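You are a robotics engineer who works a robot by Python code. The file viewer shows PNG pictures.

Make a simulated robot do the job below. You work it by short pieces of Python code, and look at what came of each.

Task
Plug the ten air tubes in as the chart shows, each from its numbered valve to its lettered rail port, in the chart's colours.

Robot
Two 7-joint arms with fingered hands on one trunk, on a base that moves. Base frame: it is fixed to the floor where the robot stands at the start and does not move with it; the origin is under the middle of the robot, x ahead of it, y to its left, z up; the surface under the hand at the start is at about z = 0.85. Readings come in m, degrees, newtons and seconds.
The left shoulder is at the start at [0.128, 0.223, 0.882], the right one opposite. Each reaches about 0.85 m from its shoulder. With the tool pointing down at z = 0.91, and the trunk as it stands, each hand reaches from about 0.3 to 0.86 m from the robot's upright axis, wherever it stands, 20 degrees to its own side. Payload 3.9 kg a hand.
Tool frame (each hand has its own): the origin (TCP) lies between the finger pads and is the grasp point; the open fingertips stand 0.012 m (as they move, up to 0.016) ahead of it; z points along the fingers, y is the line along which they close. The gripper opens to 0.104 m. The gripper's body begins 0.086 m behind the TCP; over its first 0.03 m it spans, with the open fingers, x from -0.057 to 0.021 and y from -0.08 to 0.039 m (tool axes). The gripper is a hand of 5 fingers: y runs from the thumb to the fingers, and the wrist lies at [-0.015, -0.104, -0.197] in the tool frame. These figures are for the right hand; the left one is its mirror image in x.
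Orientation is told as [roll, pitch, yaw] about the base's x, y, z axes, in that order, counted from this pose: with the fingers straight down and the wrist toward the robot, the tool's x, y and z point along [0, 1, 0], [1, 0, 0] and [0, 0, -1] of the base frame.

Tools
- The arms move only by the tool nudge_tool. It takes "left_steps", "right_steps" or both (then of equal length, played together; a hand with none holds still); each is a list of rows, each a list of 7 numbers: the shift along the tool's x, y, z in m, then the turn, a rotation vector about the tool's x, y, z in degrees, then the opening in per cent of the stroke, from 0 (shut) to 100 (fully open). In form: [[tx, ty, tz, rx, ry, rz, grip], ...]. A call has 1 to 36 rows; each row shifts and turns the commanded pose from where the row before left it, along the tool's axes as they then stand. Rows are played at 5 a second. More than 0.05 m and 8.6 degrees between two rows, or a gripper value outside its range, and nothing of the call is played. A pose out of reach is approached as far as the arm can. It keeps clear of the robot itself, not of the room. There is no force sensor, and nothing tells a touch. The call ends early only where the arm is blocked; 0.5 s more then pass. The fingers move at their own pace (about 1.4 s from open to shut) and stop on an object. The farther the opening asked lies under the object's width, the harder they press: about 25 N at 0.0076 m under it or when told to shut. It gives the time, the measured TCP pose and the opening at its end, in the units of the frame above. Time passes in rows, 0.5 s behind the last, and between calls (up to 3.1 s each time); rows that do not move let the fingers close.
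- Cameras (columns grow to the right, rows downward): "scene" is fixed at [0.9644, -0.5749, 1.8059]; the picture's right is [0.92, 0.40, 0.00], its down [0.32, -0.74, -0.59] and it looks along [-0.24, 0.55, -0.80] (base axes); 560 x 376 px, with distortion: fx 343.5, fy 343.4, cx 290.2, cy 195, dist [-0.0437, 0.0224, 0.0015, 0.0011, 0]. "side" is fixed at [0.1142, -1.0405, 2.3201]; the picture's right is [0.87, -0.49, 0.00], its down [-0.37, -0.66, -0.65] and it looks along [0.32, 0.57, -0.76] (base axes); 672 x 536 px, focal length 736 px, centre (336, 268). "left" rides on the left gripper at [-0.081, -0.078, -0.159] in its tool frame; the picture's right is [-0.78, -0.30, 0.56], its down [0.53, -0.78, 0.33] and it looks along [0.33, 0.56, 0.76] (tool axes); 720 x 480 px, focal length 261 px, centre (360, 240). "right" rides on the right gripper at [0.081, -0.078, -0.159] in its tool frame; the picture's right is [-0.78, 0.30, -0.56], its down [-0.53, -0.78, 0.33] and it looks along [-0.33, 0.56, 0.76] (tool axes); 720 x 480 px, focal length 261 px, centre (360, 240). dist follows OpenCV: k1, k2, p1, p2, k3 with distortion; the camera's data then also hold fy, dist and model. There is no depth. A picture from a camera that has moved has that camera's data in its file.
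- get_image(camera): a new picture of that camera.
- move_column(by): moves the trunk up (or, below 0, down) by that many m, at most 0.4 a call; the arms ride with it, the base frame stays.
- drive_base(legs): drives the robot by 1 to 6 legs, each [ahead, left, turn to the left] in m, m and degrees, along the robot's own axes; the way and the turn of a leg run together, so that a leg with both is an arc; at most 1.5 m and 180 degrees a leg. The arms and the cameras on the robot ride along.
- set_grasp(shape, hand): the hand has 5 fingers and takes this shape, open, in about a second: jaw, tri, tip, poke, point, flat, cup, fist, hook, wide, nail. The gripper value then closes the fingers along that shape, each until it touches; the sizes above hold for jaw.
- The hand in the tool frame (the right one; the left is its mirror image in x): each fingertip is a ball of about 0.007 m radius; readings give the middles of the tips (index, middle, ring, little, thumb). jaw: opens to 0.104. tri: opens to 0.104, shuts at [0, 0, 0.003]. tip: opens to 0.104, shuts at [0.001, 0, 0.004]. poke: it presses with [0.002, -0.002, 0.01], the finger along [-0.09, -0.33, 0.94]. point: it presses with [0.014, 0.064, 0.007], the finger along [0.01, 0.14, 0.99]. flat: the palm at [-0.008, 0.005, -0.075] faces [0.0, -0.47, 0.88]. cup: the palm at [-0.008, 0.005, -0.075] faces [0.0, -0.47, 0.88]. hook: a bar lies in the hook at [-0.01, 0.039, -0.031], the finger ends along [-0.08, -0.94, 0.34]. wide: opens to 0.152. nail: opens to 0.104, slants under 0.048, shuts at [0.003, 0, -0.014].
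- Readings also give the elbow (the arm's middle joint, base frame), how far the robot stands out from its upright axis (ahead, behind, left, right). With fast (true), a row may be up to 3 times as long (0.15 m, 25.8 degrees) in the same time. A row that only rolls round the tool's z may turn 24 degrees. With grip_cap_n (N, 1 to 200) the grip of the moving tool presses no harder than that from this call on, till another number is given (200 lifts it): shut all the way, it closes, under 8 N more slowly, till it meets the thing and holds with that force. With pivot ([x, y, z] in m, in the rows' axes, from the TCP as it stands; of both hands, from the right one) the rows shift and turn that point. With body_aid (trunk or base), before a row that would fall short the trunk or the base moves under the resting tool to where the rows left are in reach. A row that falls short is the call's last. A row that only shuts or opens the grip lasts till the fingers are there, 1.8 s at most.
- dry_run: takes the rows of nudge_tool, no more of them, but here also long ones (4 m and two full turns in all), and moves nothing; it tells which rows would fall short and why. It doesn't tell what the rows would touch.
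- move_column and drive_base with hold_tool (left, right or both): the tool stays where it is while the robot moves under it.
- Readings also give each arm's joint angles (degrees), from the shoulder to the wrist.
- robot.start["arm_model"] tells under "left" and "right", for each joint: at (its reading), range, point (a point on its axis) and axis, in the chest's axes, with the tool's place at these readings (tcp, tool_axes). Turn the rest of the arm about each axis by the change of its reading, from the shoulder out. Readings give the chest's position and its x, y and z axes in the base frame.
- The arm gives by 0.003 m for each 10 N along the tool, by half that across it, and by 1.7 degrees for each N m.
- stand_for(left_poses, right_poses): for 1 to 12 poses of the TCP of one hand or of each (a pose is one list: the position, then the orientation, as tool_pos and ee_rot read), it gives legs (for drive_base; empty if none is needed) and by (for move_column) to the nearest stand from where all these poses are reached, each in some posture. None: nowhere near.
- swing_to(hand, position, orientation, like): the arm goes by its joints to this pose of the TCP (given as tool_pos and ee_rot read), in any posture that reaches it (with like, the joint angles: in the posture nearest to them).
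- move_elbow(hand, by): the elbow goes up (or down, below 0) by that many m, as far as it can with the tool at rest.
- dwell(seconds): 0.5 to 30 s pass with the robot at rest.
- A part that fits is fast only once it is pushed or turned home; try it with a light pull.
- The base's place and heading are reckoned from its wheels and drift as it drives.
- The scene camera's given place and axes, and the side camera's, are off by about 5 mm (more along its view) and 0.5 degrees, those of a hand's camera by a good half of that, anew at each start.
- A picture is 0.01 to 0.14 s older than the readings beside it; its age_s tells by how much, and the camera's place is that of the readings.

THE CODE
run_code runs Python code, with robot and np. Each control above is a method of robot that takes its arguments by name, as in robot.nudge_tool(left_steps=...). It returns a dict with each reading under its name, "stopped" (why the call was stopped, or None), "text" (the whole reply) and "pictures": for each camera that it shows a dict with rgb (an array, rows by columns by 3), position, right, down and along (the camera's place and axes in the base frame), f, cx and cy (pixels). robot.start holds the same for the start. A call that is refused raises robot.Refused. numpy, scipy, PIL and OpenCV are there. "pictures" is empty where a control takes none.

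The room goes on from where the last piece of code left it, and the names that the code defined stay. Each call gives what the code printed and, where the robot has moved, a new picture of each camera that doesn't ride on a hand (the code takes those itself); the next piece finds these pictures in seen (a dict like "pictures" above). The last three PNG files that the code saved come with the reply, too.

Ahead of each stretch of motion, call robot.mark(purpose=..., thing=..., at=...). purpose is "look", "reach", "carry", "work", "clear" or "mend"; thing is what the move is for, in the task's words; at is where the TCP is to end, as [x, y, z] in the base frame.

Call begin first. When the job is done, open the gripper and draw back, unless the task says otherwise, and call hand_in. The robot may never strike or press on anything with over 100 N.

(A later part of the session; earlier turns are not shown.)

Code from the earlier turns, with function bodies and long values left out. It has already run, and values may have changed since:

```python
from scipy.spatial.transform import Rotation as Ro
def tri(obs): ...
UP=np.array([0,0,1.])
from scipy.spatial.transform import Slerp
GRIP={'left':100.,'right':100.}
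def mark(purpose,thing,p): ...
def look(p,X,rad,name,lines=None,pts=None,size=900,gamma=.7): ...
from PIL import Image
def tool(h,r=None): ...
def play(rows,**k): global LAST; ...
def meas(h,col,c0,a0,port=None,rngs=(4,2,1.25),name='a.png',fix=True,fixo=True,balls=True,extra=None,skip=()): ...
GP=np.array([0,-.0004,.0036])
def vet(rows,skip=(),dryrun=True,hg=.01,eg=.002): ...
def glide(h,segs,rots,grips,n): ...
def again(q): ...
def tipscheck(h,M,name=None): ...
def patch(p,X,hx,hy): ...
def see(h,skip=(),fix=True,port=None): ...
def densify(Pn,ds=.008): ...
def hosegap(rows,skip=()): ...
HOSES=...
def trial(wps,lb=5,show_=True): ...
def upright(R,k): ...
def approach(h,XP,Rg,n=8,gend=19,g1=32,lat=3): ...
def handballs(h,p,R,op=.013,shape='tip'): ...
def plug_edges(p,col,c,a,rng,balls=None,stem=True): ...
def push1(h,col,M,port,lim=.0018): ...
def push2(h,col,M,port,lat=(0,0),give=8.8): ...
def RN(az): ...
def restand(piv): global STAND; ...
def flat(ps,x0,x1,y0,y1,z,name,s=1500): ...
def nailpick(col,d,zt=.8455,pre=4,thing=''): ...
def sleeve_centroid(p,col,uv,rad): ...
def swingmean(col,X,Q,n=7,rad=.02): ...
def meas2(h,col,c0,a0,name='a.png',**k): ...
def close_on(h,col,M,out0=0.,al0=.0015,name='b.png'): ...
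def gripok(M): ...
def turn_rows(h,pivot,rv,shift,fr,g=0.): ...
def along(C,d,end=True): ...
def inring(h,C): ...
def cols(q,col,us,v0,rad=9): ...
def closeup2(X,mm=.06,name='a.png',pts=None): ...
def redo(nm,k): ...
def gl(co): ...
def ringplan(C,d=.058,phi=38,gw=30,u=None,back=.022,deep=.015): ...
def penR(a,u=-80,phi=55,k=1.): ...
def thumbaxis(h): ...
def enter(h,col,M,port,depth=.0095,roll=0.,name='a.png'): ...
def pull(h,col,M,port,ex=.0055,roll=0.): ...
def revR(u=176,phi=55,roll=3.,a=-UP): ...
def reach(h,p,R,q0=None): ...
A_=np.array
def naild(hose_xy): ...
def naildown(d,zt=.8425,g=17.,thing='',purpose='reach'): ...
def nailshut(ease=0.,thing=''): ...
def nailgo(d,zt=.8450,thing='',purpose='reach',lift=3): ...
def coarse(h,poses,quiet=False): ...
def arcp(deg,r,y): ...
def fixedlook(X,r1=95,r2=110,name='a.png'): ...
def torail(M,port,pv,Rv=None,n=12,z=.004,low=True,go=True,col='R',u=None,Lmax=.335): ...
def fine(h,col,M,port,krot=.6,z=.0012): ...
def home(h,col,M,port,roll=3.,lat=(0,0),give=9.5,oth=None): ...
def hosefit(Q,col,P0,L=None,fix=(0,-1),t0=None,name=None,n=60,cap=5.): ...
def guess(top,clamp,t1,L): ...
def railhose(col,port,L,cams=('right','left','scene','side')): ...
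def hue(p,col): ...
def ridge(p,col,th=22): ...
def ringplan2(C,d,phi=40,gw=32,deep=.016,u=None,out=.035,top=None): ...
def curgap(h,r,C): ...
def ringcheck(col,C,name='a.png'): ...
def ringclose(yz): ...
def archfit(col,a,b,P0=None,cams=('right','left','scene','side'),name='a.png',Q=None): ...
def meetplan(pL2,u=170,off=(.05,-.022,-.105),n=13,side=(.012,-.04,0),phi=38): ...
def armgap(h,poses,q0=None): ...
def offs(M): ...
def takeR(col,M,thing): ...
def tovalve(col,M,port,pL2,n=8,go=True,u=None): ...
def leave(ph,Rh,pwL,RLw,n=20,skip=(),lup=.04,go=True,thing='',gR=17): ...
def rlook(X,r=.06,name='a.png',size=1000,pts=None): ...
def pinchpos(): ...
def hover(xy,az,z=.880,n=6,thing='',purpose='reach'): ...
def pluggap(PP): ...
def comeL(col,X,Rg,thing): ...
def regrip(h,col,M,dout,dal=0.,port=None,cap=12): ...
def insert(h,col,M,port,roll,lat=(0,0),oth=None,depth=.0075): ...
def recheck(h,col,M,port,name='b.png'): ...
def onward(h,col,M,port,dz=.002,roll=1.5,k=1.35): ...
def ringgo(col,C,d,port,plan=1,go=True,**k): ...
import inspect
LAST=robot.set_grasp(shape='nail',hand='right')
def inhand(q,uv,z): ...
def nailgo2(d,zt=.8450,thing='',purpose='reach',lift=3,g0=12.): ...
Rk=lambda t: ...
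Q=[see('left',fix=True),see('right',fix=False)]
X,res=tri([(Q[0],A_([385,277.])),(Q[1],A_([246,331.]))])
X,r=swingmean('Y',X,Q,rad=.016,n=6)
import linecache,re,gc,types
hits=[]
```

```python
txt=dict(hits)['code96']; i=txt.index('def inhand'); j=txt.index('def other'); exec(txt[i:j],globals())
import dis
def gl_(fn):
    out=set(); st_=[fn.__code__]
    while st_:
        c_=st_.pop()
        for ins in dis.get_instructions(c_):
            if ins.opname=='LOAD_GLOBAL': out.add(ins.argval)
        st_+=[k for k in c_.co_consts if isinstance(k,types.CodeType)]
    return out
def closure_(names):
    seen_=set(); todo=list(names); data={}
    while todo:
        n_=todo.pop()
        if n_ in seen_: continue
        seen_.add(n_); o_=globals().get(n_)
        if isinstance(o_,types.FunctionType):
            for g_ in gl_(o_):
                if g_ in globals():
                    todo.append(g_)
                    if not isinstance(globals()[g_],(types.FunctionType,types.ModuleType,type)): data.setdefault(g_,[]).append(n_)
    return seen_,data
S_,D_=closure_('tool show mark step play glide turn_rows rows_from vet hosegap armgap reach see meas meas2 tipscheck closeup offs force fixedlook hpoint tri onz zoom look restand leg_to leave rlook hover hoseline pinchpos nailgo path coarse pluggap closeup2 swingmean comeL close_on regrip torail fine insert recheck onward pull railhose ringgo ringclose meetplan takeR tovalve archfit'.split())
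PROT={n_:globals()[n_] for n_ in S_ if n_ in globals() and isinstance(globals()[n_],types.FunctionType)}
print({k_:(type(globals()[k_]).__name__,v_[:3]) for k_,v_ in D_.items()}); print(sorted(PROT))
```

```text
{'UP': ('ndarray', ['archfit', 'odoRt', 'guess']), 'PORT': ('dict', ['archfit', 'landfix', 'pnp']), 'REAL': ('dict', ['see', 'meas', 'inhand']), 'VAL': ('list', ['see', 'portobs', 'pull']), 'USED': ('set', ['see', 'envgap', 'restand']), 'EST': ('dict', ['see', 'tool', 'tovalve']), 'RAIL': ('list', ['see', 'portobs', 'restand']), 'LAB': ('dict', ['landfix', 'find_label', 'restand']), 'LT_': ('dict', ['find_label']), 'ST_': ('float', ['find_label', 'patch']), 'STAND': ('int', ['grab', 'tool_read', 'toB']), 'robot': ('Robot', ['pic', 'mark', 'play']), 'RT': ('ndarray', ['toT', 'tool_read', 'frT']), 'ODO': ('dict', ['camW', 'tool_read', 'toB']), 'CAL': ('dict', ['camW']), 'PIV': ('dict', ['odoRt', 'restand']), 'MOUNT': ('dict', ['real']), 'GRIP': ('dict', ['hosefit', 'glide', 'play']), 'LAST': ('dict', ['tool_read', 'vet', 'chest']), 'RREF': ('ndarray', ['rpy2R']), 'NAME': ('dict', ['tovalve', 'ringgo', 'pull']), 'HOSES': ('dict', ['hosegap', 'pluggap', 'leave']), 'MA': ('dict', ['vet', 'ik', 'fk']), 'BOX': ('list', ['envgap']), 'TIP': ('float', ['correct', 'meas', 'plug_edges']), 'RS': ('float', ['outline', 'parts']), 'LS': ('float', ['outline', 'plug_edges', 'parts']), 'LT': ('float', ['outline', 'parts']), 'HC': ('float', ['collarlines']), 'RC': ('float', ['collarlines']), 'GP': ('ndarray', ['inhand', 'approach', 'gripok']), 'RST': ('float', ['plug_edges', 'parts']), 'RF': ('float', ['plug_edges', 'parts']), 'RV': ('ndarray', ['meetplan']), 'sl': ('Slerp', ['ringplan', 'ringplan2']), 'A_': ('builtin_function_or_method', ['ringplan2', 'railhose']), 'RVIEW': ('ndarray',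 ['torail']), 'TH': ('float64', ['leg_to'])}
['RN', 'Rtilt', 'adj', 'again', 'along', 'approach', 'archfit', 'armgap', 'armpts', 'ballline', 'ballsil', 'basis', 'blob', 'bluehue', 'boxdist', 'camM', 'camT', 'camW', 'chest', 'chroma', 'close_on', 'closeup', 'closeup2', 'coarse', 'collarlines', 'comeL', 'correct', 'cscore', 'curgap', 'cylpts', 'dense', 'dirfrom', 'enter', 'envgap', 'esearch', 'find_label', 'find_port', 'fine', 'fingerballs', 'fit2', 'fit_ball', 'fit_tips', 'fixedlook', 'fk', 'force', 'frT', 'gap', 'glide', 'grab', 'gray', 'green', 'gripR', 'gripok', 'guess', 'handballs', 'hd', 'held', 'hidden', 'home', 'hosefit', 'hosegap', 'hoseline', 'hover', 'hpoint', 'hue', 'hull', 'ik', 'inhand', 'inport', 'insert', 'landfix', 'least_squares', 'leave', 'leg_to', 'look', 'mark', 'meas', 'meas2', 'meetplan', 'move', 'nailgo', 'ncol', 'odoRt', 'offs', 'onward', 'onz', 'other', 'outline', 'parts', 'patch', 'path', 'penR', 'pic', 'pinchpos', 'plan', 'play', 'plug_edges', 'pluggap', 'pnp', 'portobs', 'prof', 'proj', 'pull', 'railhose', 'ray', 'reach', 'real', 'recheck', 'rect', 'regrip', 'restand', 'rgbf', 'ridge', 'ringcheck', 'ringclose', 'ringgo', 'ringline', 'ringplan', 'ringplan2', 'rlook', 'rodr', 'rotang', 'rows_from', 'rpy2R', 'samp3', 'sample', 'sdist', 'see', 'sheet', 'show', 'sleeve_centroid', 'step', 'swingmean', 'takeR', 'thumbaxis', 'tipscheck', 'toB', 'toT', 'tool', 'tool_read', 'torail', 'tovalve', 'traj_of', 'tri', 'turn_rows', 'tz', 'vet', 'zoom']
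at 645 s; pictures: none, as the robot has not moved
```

```python
def sl(Ra,Rb,t): return Slerp([0,1],Ro.from_matrix([Ra,Rb]))(t).as_matrix()
PROT['sl']=sl
def src(n_):
    out=None
    for k_,v_ in linecache.cache.items():
        if isinstance(v_,tuple) and len(v_)>2 and k_==globals()[n_].__code__.co_filename:
            Ls=v_[2]; i=globals()[n_].__code__.co_firstlineno-1; j=i+1
            while j<len(Ls) and Ls[j].startswith(' '): j+=1
            out=''.join(Ls[i:j])
    print(out)
src('meas2'); src('tipscheck'); src('regrip')
M=meas2('left','Y',X,-UP); tipscheck('left',M,None)
```

```text
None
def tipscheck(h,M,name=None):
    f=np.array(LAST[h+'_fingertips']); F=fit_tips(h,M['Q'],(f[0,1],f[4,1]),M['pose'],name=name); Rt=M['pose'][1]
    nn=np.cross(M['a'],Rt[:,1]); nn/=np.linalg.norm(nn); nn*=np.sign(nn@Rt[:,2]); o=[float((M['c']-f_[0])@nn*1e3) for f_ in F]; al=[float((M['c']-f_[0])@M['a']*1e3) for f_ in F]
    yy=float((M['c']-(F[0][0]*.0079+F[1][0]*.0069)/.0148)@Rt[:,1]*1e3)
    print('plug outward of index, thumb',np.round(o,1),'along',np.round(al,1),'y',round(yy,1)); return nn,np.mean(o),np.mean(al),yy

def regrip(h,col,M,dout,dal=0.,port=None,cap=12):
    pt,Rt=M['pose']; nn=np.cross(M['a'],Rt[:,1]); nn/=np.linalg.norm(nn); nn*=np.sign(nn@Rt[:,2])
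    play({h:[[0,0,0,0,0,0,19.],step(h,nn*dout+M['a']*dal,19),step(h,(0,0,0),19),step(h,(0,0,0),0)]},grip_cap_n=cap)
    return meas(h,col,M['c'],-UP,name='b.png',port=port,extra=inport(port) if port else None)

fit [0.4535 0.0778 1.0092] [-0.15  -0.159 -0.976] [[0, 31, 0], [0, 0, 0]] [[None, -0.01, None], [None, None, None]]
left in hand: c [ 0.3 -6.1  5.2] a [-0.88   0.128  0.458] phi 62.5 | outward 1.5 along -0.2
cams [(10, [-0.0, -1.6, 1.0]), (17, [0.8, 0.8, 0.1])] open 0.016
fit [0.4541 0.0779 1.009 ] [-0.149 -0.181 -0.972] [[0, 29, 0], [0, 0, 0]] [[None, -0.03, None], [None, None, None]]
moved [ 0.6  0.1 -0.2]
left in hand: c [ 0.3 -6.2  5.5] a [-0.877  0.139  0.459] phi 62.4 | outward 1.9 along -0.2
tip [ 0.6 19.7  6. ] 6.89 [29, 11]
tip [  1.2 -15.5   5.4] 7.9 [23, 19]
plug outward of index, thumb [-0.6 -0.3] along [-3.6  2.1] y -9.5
at 648 s; pictures: scene, side, a.png
```

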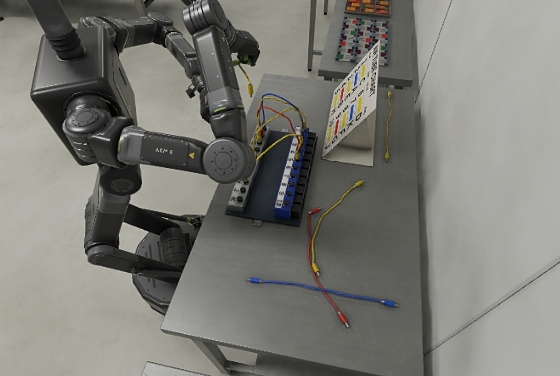

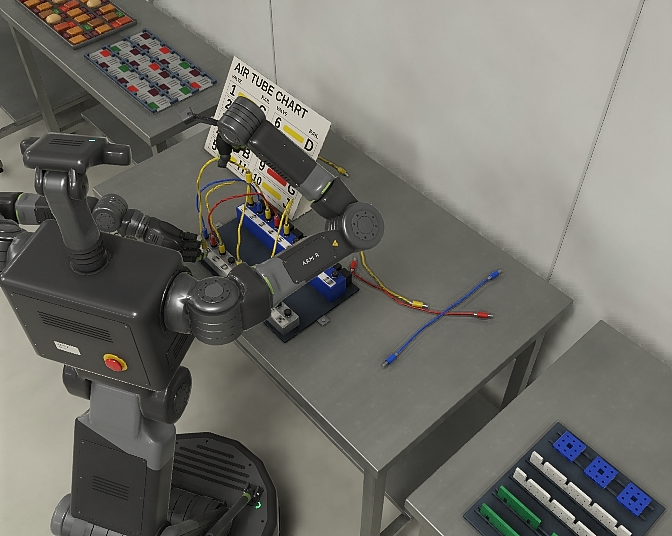

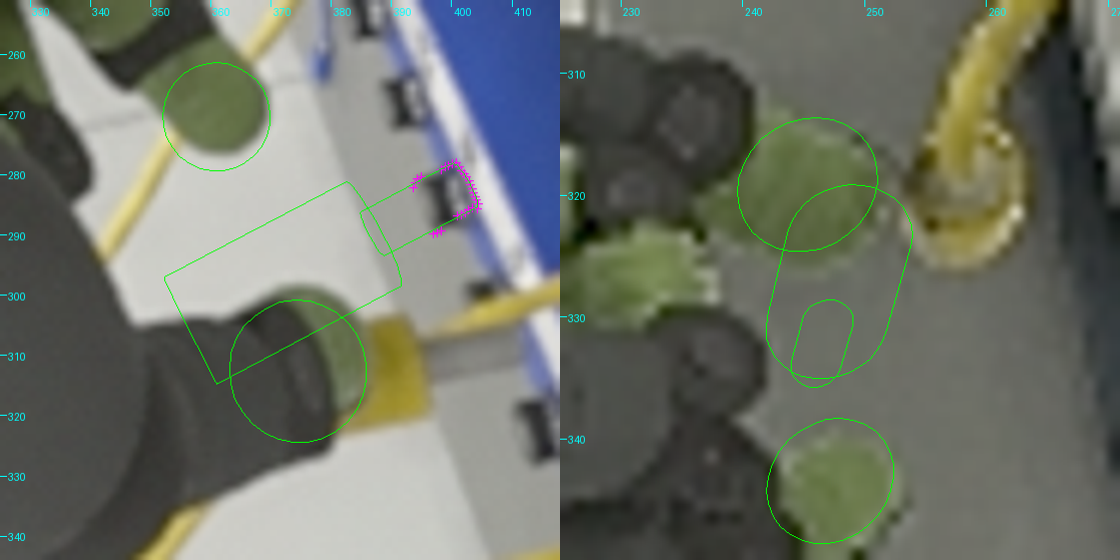

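```python
def watch(cam_,X,mm=.04,n=12,name='a.png',size=300):
    q0=see(cam_,fix=False); ims=[]
    for i in range(n):
        if i%6==0: robot.dry_run(left_steps=[[0,0,0,0,0,0,float(GRIP['left'])]])
        q_=again(q0); ims.append(look(q_,X,mm*q_['f']/np.linalg.norm(X-q_['position']),None,size=size).resize((size,size)))
    W_=Image.new('RGB',(size*6,size*((n+5)//6))); [W_.paste(i,(size*(j%6),size*(j//6))) for j,i in enumerate(ims)]; W_.save(name)
src('again'); src('pic'); src('blob')
watch('right',A_([.46,.082,1.009]))
```

```text
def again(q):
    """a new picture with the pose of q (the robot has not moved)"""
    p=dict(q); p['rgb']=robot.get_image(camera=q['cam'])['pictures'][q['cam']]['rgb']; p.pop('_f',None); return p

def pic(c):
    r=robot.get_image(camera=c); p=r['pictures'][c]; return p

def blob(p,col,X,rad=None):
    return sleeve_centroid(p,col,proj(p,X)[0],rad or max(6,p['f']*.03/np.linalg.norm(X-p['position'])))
at 648 s; pictures: scene, side, a.png
```

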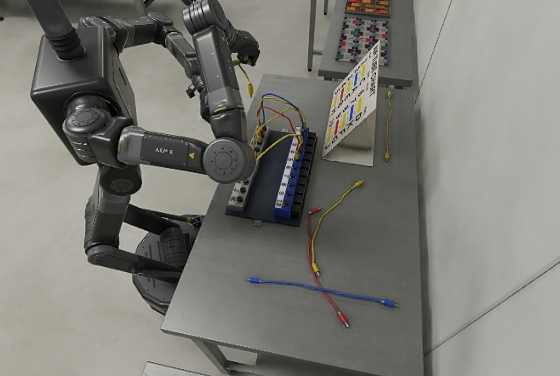

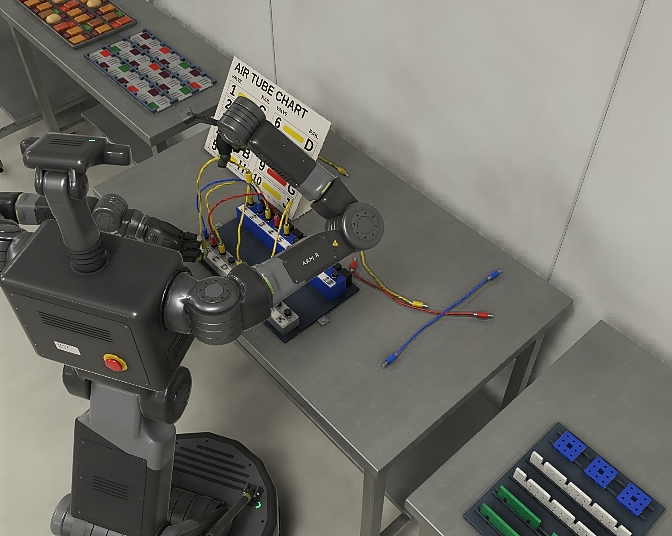

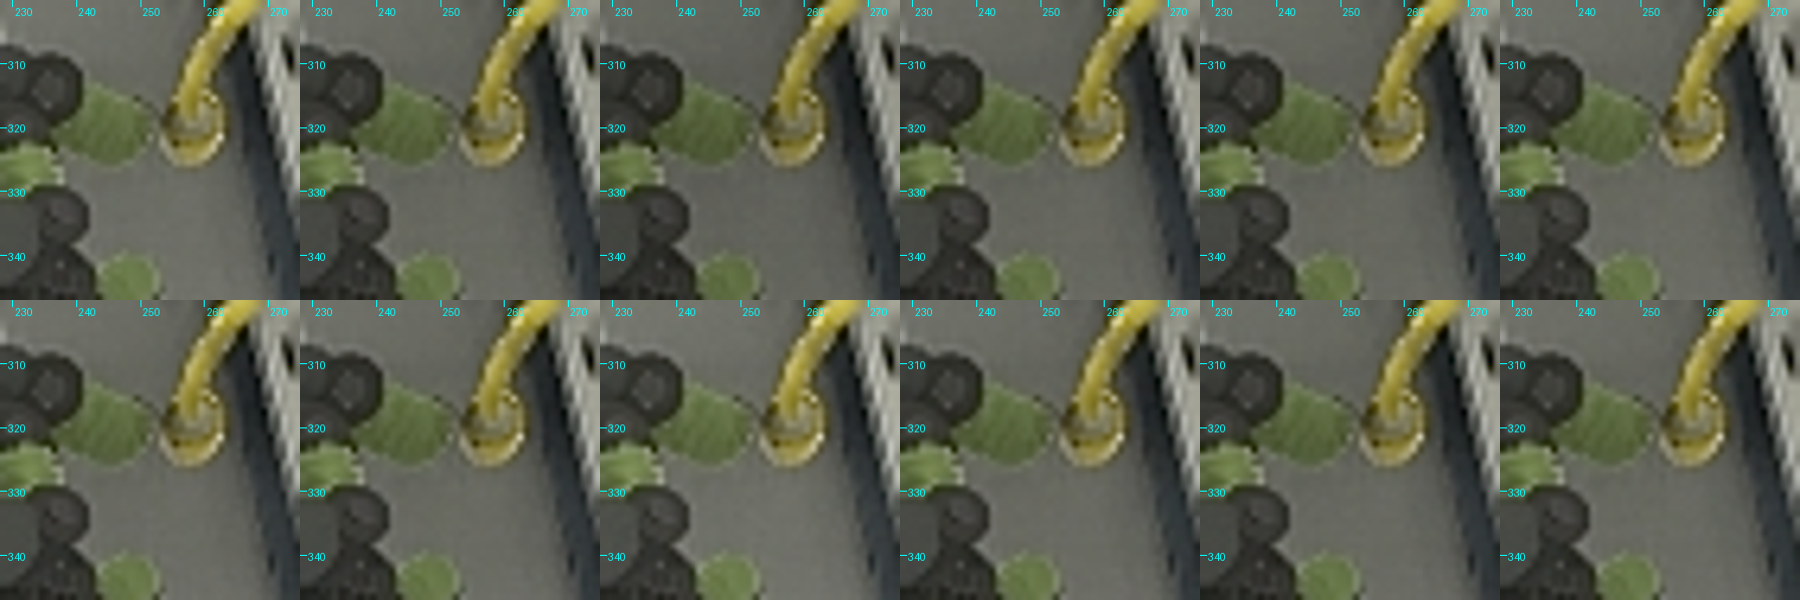

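```python
def watch(cam_,X,mm=.04,n=12,name='a.png',size=300,dw=.5,col=None):
    global LAST
    q0=see(cam_,fix=False); ims=[]; LAST=robot.dwell(seconds=dw); Fr=[again(q0) for i in range(n)]
    for q_ in Fr: ims.append(look(q_,X,mm*q_['f']/np.linalg.norm(X-q_['position']),None,size=size).resize((size,size)))
    W_=Image.new('RGB',(size*6,size*((n+5)//6))); [W_.paste(i,(size*(j%6),size*(j//6))) for j,i in enumerate(ims)]; W_.save(name); return Fr
Fr=watch('right',A_([.46,.082,1.009])); print(LAST['t'])
```

```text
648.7
at 649 s; pictures: scene, side, a.png
```

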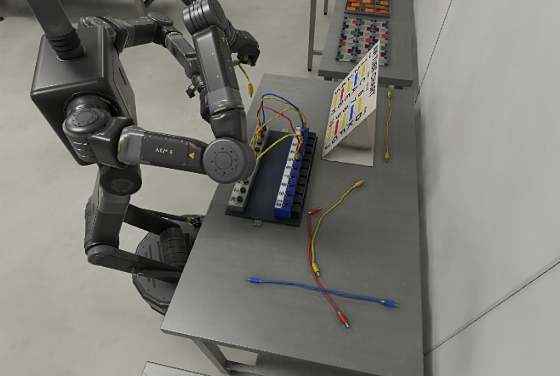

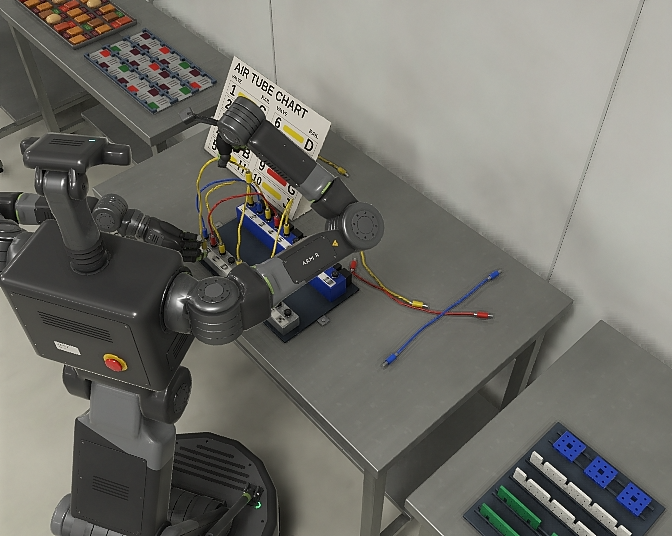

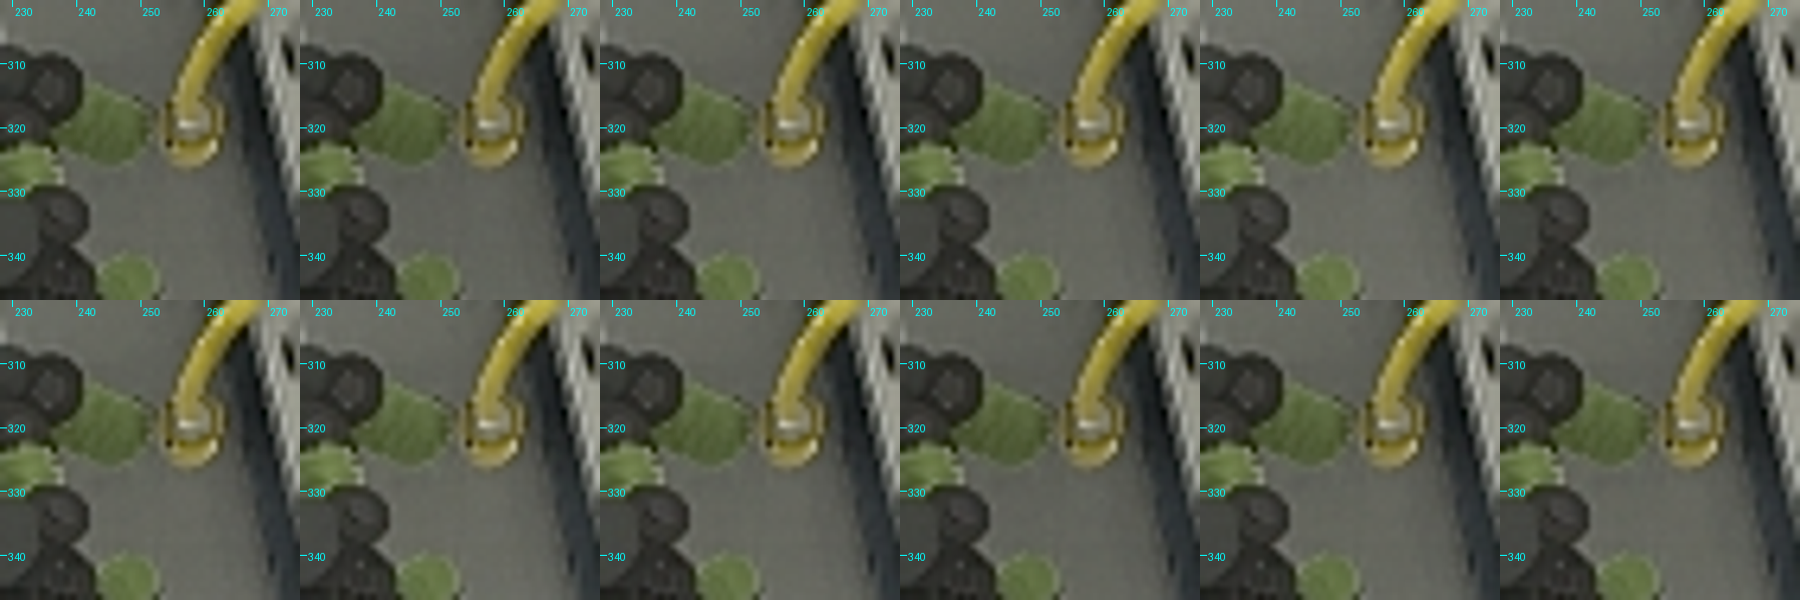

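```python
Q=[see('left',fix=True),see('right',fix=False)]
X,res=tri([(Q[0],A_([381,315.])),(Q[1],A_([258,320.]))]); print(X,res)
M=meas('left','Y',X,-UP,rngs=(6,3,2,1.25)); print(LAST['left_fingertips'])
```

```text
[0.47  0.085 1.004] [-0.0021 -0.0413  0.0138 -0.0809]
fit [0.4696 0.0841 1.006 ] [-0.01   0.051 -0.999] [[41, 49, 0], [31, 0, 8]] [[-0.38, -0.19, None], [0.05, None, -0.15]]
left in hand: c [  6.7 -14.6  19.1] a [-0.826 -0.101  0.555] phi 56.1 | outward 16.6 along 4.5
cams [(10, [-0.0, -1.6, 0.9]), (17, [0.9, 0.8, 0.1])] open 0.016
[[0.0002, 0.0167, 0.0037], [0.0096, -0.0036, -0.0469], [0.0249, -0.0076, -0.0547], [0.0364, -0.0082, -0.0616], [0.0007, -0.0183, 0.0022]]
at 649 s; pictures: a.png
```

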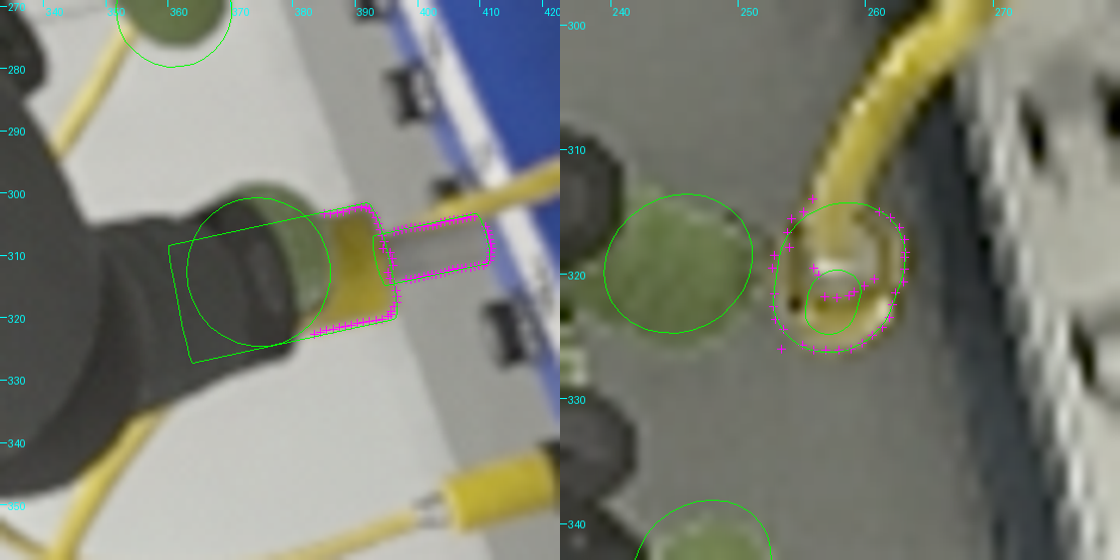

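```python
X=M['c'].copy(); Rg=revR(172); pe=X+UP*.0015-Rg@GP; d_=pe-tool('left')[0]; dx=(d_@Rg[:,1])*Rg[:,1]; n=7
rows={'left':glide('left',[(dx,0,3,1.5),(d_-dx,1.5,4.5,2.2)],[(Rg,0,4,2)],[(2,27),(5,25),(7,19)],n)}
if vet(rows):
    mark('mend','yellow tube, plug for port D',pe); play(rows); M=meas2('left','Y',X,-UP); tipscheck('left',M,None)
```

```text
7 rows; hands gap 0.178 at 5 env {'left': (0.088, 5)}
  left margin 15.0 joint 4 jump 5.0 min|q6| 24.0 err 0.0002 end [57, 51, -81, 124, 86, -25, -89] row max 0.008 0.1
fit [0.4699 0.0845 1.0058] [-0.015  0.029 -0.999] [[61, 52, 0], [30, 0, 8]] [[-0.08, -0.08, None], [-0.1, None, 0.29]]
left in hand: c [-1.  -1.3  5.4] a [-0.828 -0.079  0.555] phi 56.2 | outward 1.0 along 1.9
cams [(10, [-1.3, -2.5, 0.1]), (17, [0.8, 0.8, 0.1])] open 0.0181
fit [0.4701 0.0842 1.0057] [-0.017  0.025 -1.   ] [[61, 53, 0], [28, 0, 6]] [[-0.09, -0.1, None], [-0.14, None, 0.06]]
moved [ 0.3 -0.3 -0.1]
left in hand: c [-0.9 -1.2  5.6] a [-0.829 -0.076  0.555] phi 56.2 | outward 1.1 along 1.9
tip [ 0.5 20.   5.2] 6.89 [29, 23]
tip [ -2.  -18.3  -1.6] 7.92 [27, 23]
plug outward of index, thumb [-0.5  6.6] along [3.  1.8] y -3.3
at 651 s; pictures: scene, side, a.png
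```

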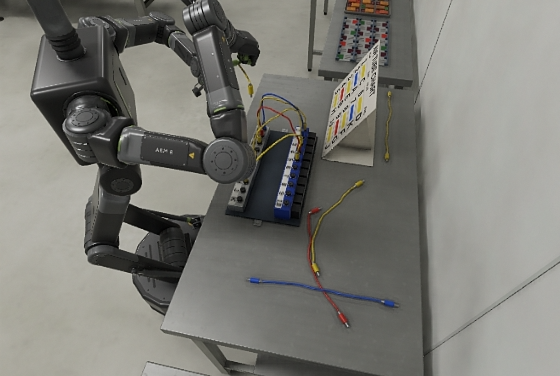

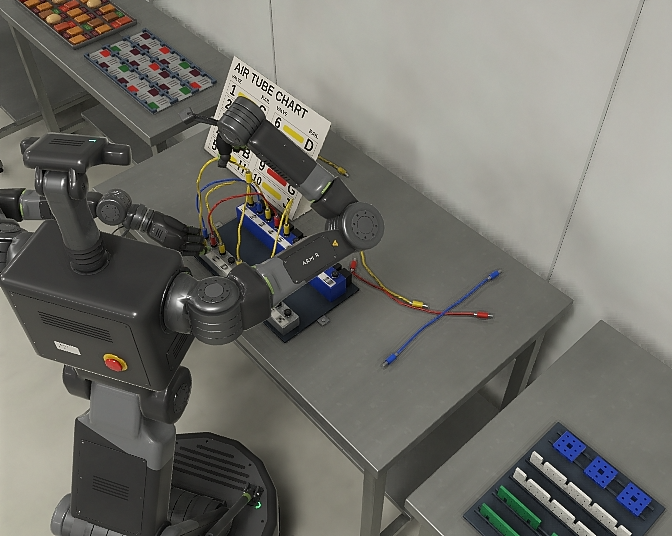

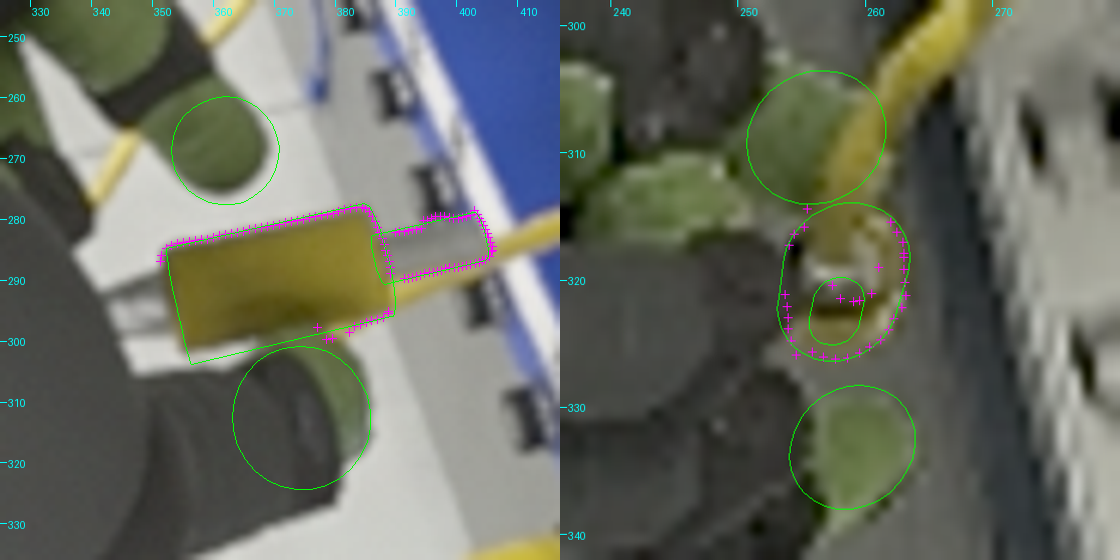

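```python
mark('reach','yellow tube, plug for port D',tool('left')[0]); M=close_on('left','Y',M,out0=-.0004,al0=.001); print(gripok(M), np.array(LAST['left_fingertips'])[[0,4]].tolist())
```

```text
shift [ 1.7  0.9 -1. ]
fit [0.4687 0.0841 1.0058] [-0.016  0.031 -0.999] [[44, 50, 0], [13, 0, 1]] [[-0.02, -0.22, None], [-0.17, None, 1.06]]
left in hand: c [-1.7  0.6  2.8] a [-0.829 -0.08   0.553] phi 56.3 | outward -1.6 along 0.8
cams [(10, [-1.2, -0.6, 1.4]), (17, [0.8, 0.6, 0.1])] open 0.0079
plug moved [-1.2 -0.3 -0. ]
True [[-0.0008, 0.0106, 0.0036], [-0.0005, -0.0135, 0.0029]]
at 653 s; pictures: scene, side, b.png
```

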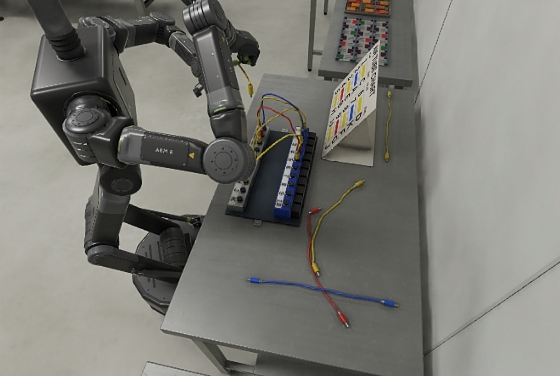

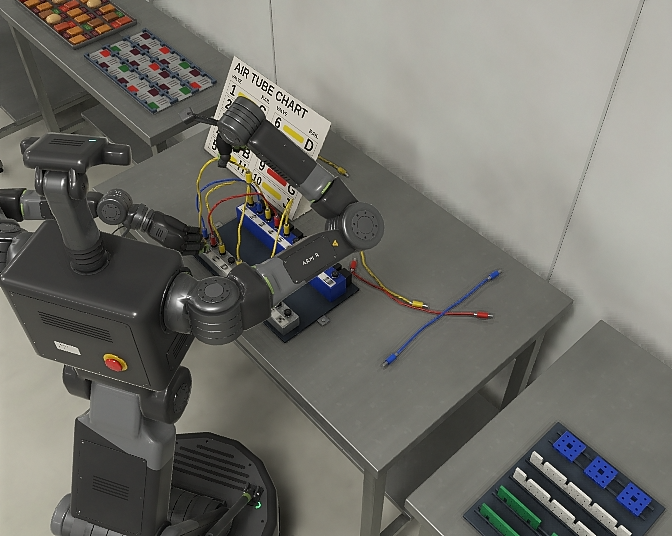

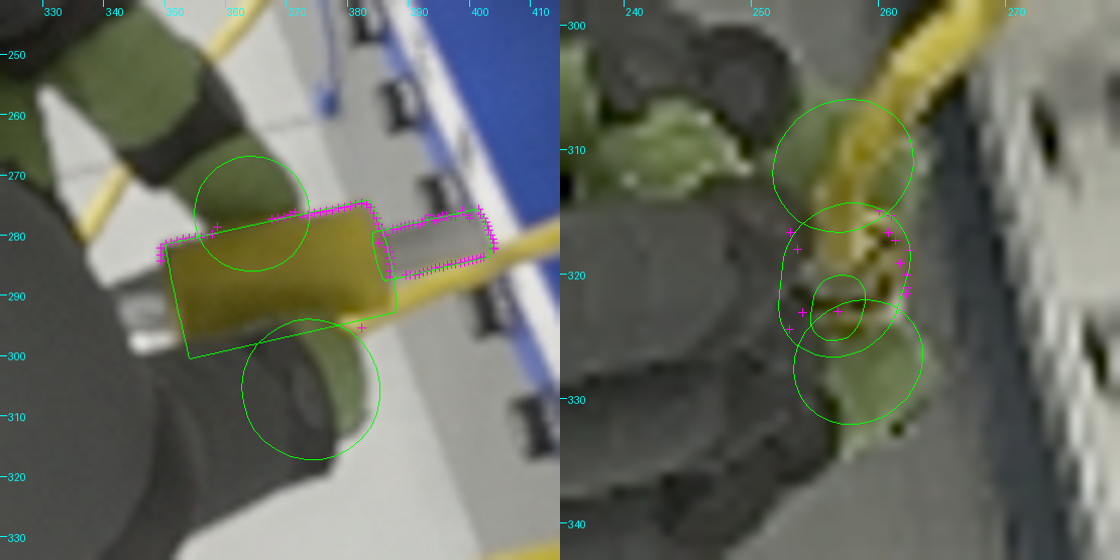

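```python
pv=A_([.686,0.,1.130]); M_=torail(M,'D',pv,col='Y',Lmax=.30,go=False)
for k_,H in HOSES.items(): print(k_,H[[0,8,16,24,32,40]].round(3).tolist())
```

```text
12 rows; hands gap 0.173 at 6 env {'left': (0.006, 11), 'right': (0.166, 10)}
  left margin 20.0 joint 4 jump 5.0 min|q6| 22.0 err 0.0002 end [49, 38, -78, 102, 103, -25, -116] row max 0.018 0.3
  right margin 16.0 joint 6 jump 8.0 min|q6| 77.0 err 0.0001 end [59, 41, -36, 78, 102, -82, 5] row max 0.033 3.8
  hoses {'left': (0.009, 9, '1'), 'right': (0.052, 9, '5')}
span 0.261 0.253
1 [[0.692, 0.196, 0.955], [0.669, 0.19, 1.013], [0.622, 0.168, 1.052], [0.56, 0.16, 1.064], [0.528, 0.138, 1.018], [0.533, 0.123, 0.956]]
2 [[0.692, 0.158, 0.955], [0.673, 0.15, 1.015], [0.631, 0.155, 1.065], [0.575, 0.183, 1.071], [0.544, 0.196, 1.021], [0.538, 0.197, 0.957]]
3 [[0.537, 0.044, 0.934], [0.544, 0.049, 0.981], [0.563, 0.054, 1.023], [0.594, 0.065, 1.056], [0.632, 0.091, 1.074], [0.665, 0.117, 1.062]]
4 [[0.537, 0.158, 0.934], [0.531, 0.154, 0.982], [0.536, 0.143, 1.027], [0.563, 0.127, 1.061], [0.605, 0.105, 1.071], [0.643, 0.089, 1.053]]
5 [[0.537, -0.07, 0.934], [0.557, -0.057, 0.971], [0.589, -0.038, 1.003], [0.618, -0.025, 1.037], [0.654, -0.006, 1.063], [0.686, 0.02, 1.057]]
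at 653 s; pictures: scene, side
```

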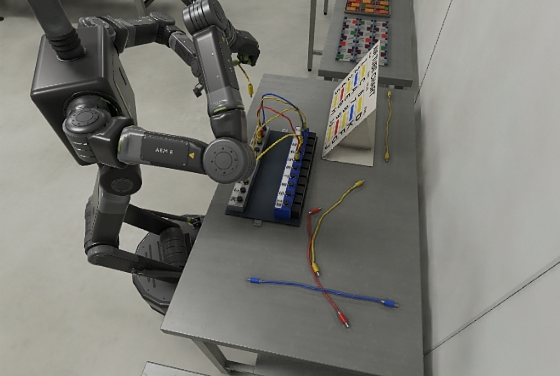

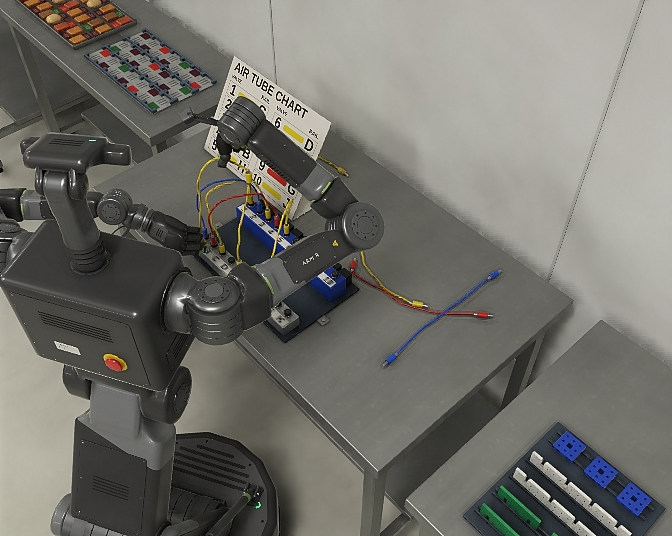

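```python
pv=A_([.683,-.003,1.134]); M=torail(M,'D',pv,col='Y',Lmax=.30)
```

```text
12 rows; hands gap 0.175 at 6 env {'left': (0.006, 11), 'right': (0.17, 10)}
  left margin 20.0 joint 4 jump 5.0 min|q6| 22.0 err 0.0002 end [49, 38, -78, 102, 103, -25, -116] row max 0.018 0.3
  right margin 16.0 joint 6 jump 8.0 min|q6| 78.0 err 0.0001 end [59, 41, -35, 79, 102, -82, 5] row max 0.032 3.8
  hoses {'left': (0.009, 9, '1'), 'right': (0.056, 9, '5')}
span 0.261 0.255
fit [0.5363 0.0816 0.9317] [-0.032 -0.015 -0.999] [[55, 53, 0], [20, 0, 10]] [[-0.15, 0.09, None], [-0.1, None, 0.01]]
left in hand: c [-2.1  1.   1.7] a [-0.843 -0.064  0.534] phi 57.6 | outward -2.7 along 0.7
tip - port [-1.6 -0.9  4.1] tilt 2.0 cams [(5, [-1.0, -0.5, 0.3]), (10, [-0.1, -0.4, 2.4])] open 0.0078
at 658 s; pictures: scene, side, a.png
```

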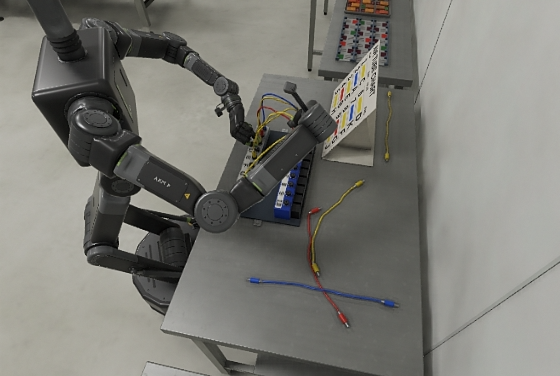

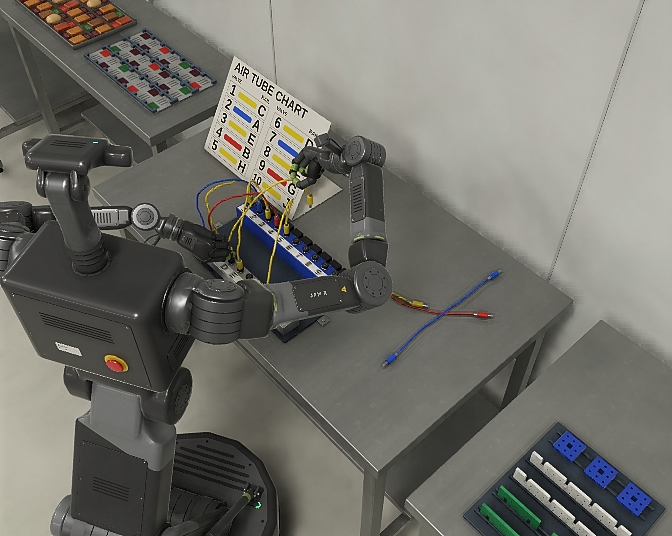

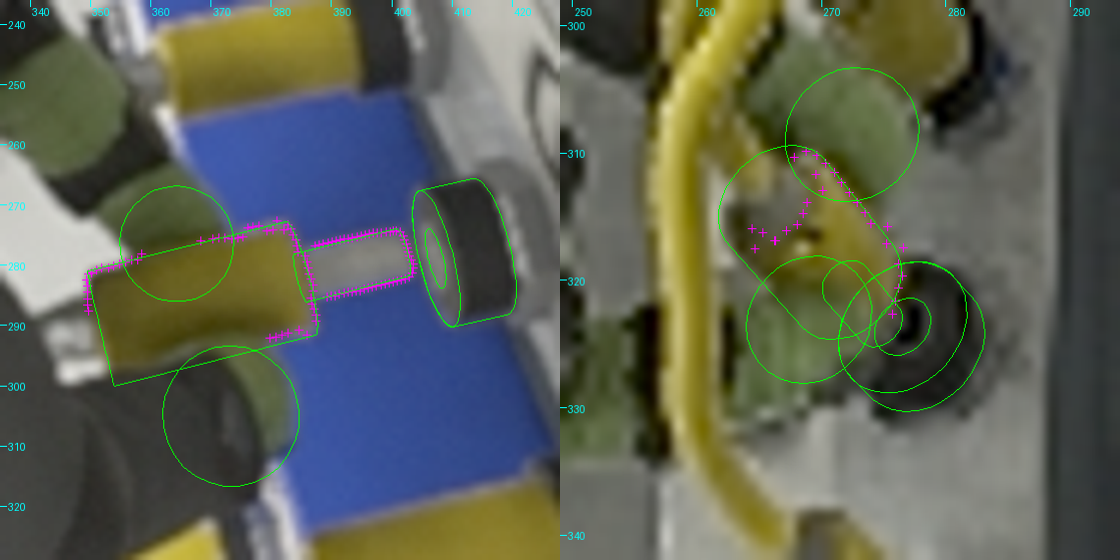

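```python
M=meas('left','Y',M['c'],M['a'],port='D',name='a.png'); r_=tipscheck('left',M,'b.png'); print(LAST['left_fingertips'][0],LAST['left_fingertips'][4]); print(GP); src('gripok'); src('offs')
Q=closeup2(M['c'],mm=.035,name='c.png')
```

```text
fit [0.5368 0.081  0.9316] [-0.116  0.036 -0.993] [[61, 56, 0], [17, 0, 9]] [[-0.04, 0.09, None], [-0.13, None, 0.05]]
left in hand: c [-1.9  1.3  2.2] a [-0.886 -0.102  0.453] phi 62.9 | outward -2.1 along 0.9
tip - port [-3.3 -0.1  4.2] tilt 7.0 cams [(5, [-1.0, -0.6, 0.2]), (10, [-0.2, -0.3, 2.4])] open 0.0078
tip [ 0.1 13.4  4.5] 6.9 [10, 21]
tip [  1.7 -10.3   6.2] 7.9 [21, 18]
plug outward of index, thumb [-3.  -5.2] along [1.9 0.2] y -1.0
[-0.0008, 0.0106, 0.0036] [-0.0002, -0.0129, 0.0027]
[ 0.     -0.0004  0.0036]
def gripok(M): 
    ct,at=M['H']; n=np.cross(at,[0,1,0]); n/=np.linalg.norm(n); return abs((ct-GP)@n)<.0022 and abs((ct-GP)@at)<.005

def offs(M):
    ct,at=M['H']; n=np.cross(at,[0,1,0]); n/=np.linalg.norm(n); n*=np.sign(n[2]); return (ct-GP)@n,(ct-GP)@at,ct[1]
at 659 s; pictures: a.png, b.png, c.png
```

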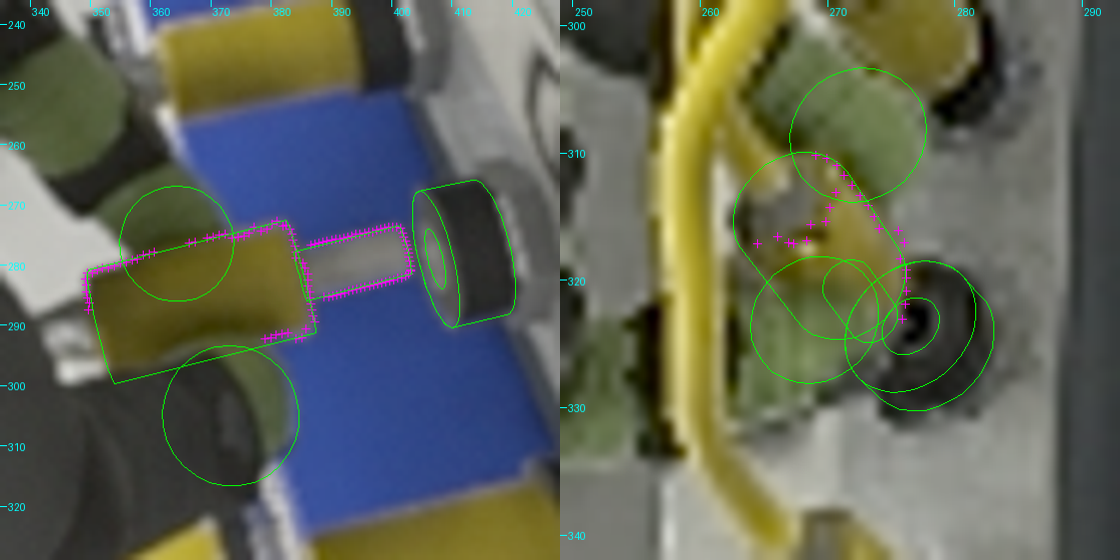

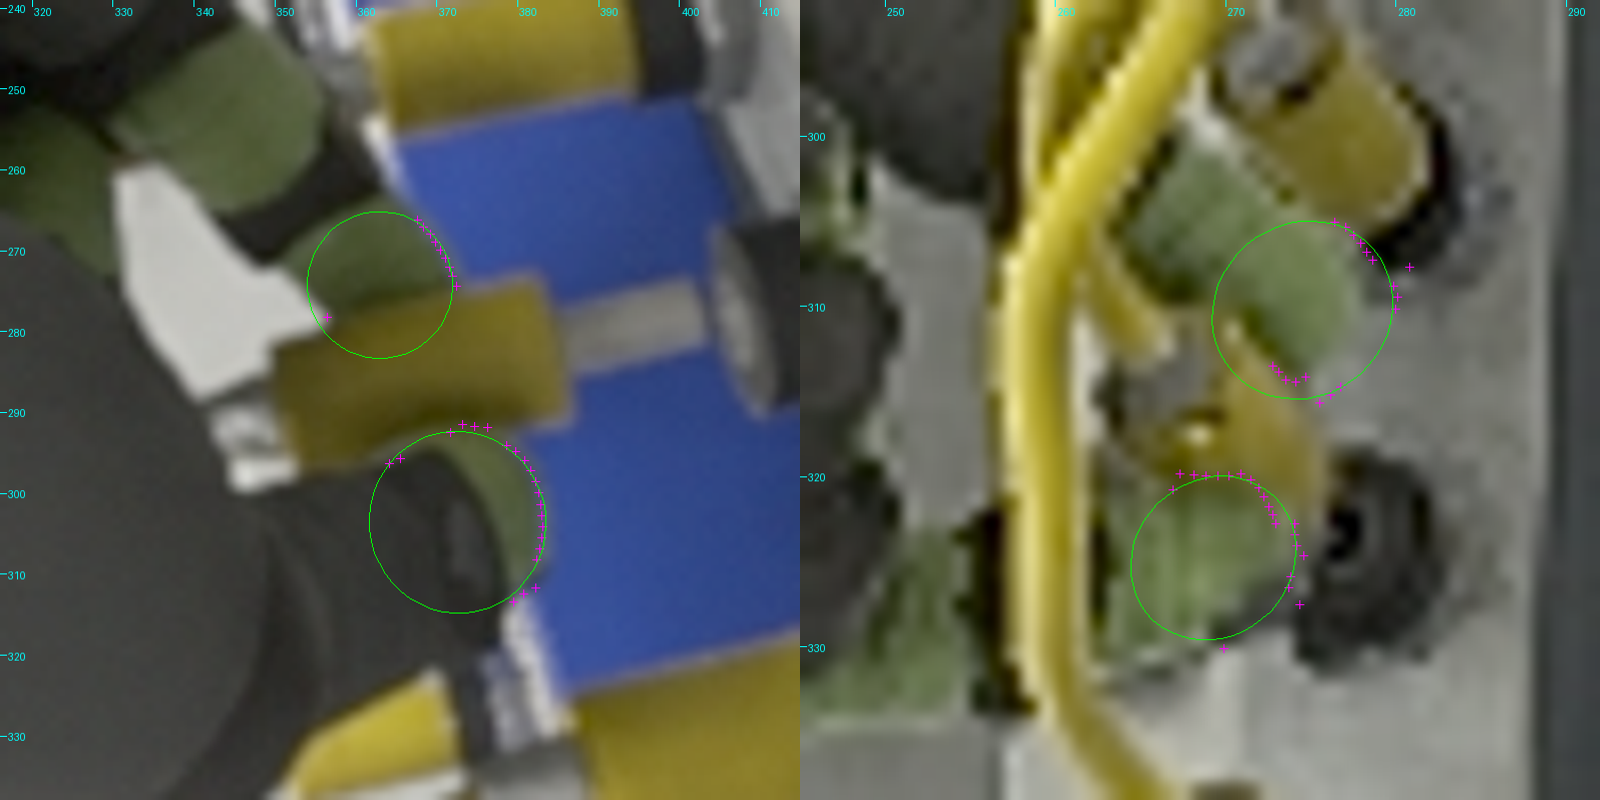

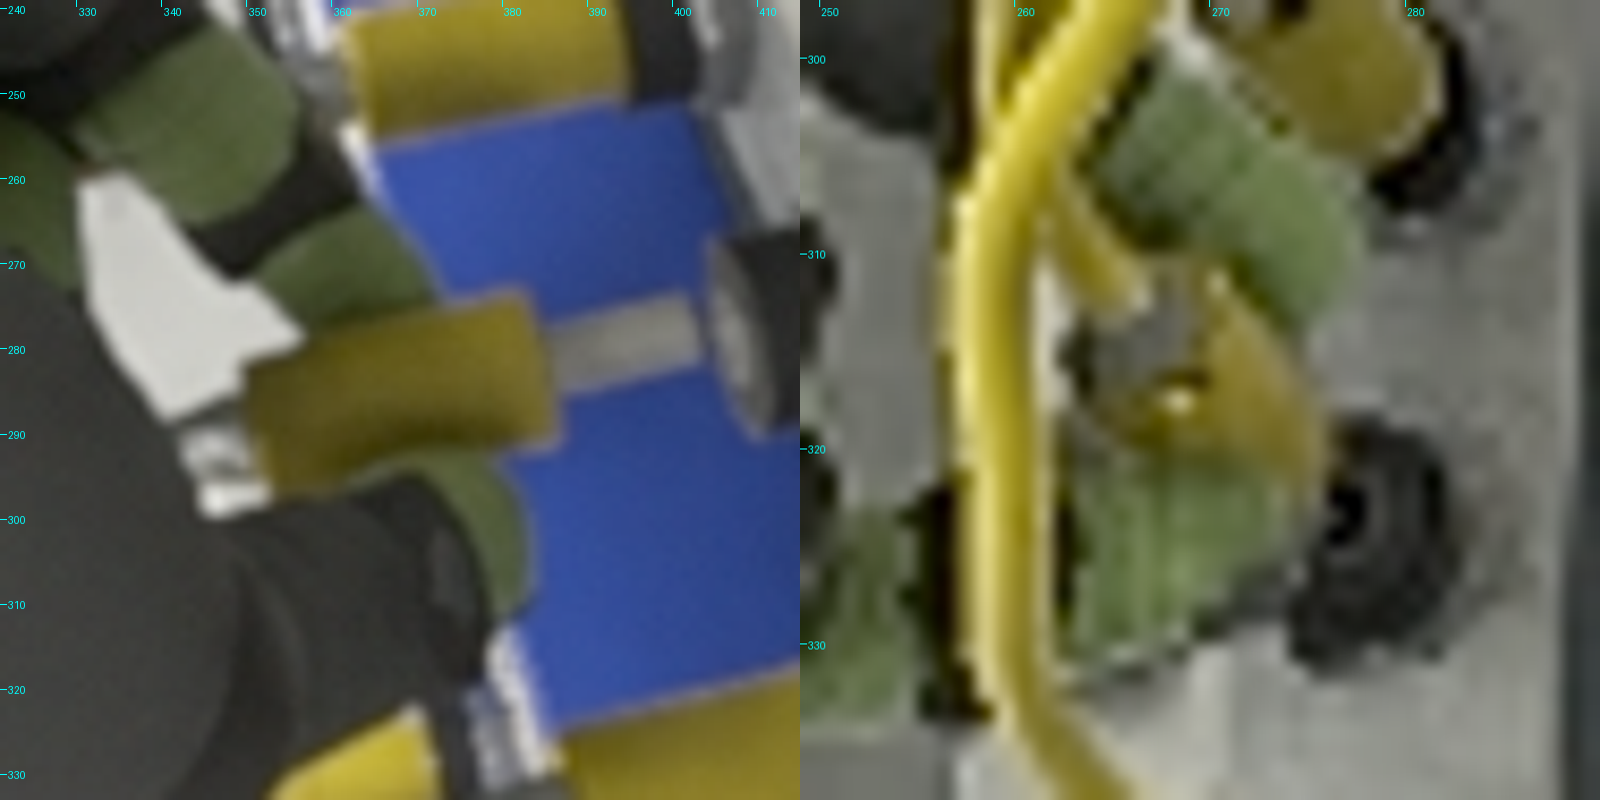

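```python
src('see'); src('fit2'); src('meas')
```

```text
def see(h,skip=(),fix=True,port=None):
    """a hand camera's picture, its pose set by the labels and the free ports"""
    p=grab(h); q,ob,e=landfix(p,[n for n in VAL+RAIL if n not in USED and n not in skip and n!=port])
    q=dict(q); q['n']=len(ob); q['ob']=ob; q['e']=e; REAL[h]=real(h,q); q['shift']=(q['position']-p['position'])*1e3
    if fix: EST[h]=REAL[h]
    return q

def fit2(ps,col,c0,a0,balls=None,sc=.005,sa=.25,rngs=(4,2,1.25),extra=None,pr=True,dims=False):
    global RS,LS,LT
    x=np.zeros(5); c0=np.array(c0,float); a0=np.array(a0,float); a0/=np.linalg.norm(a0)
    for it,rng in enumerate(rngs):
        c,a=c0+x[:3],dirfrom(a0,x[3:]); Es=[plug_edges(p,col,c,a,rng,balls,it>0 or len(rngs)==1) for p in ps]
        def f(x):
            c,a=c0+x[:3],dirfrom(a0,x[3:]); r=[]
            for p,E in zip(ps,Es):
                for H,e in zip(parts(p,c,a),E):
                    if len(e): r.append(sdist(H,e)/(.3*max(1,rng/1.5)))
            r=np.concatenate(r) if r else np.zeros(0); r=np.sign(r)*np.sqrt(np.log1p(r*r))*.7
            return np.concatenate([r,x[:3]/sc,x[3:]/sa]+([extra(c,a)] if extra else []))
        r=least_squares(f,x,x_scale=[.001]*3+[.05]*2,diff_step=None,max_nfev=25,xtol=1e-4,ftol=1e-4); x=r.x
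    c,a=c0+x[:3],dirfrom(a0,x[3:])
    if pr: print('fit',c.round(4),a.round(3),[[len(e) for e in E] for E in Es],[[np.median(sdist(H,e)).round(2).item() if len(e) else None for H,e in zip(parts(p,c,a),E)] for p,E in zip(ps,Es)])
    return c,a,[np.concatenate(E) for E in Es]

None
at 659 s; pictures: none, as the robot has not moved
```

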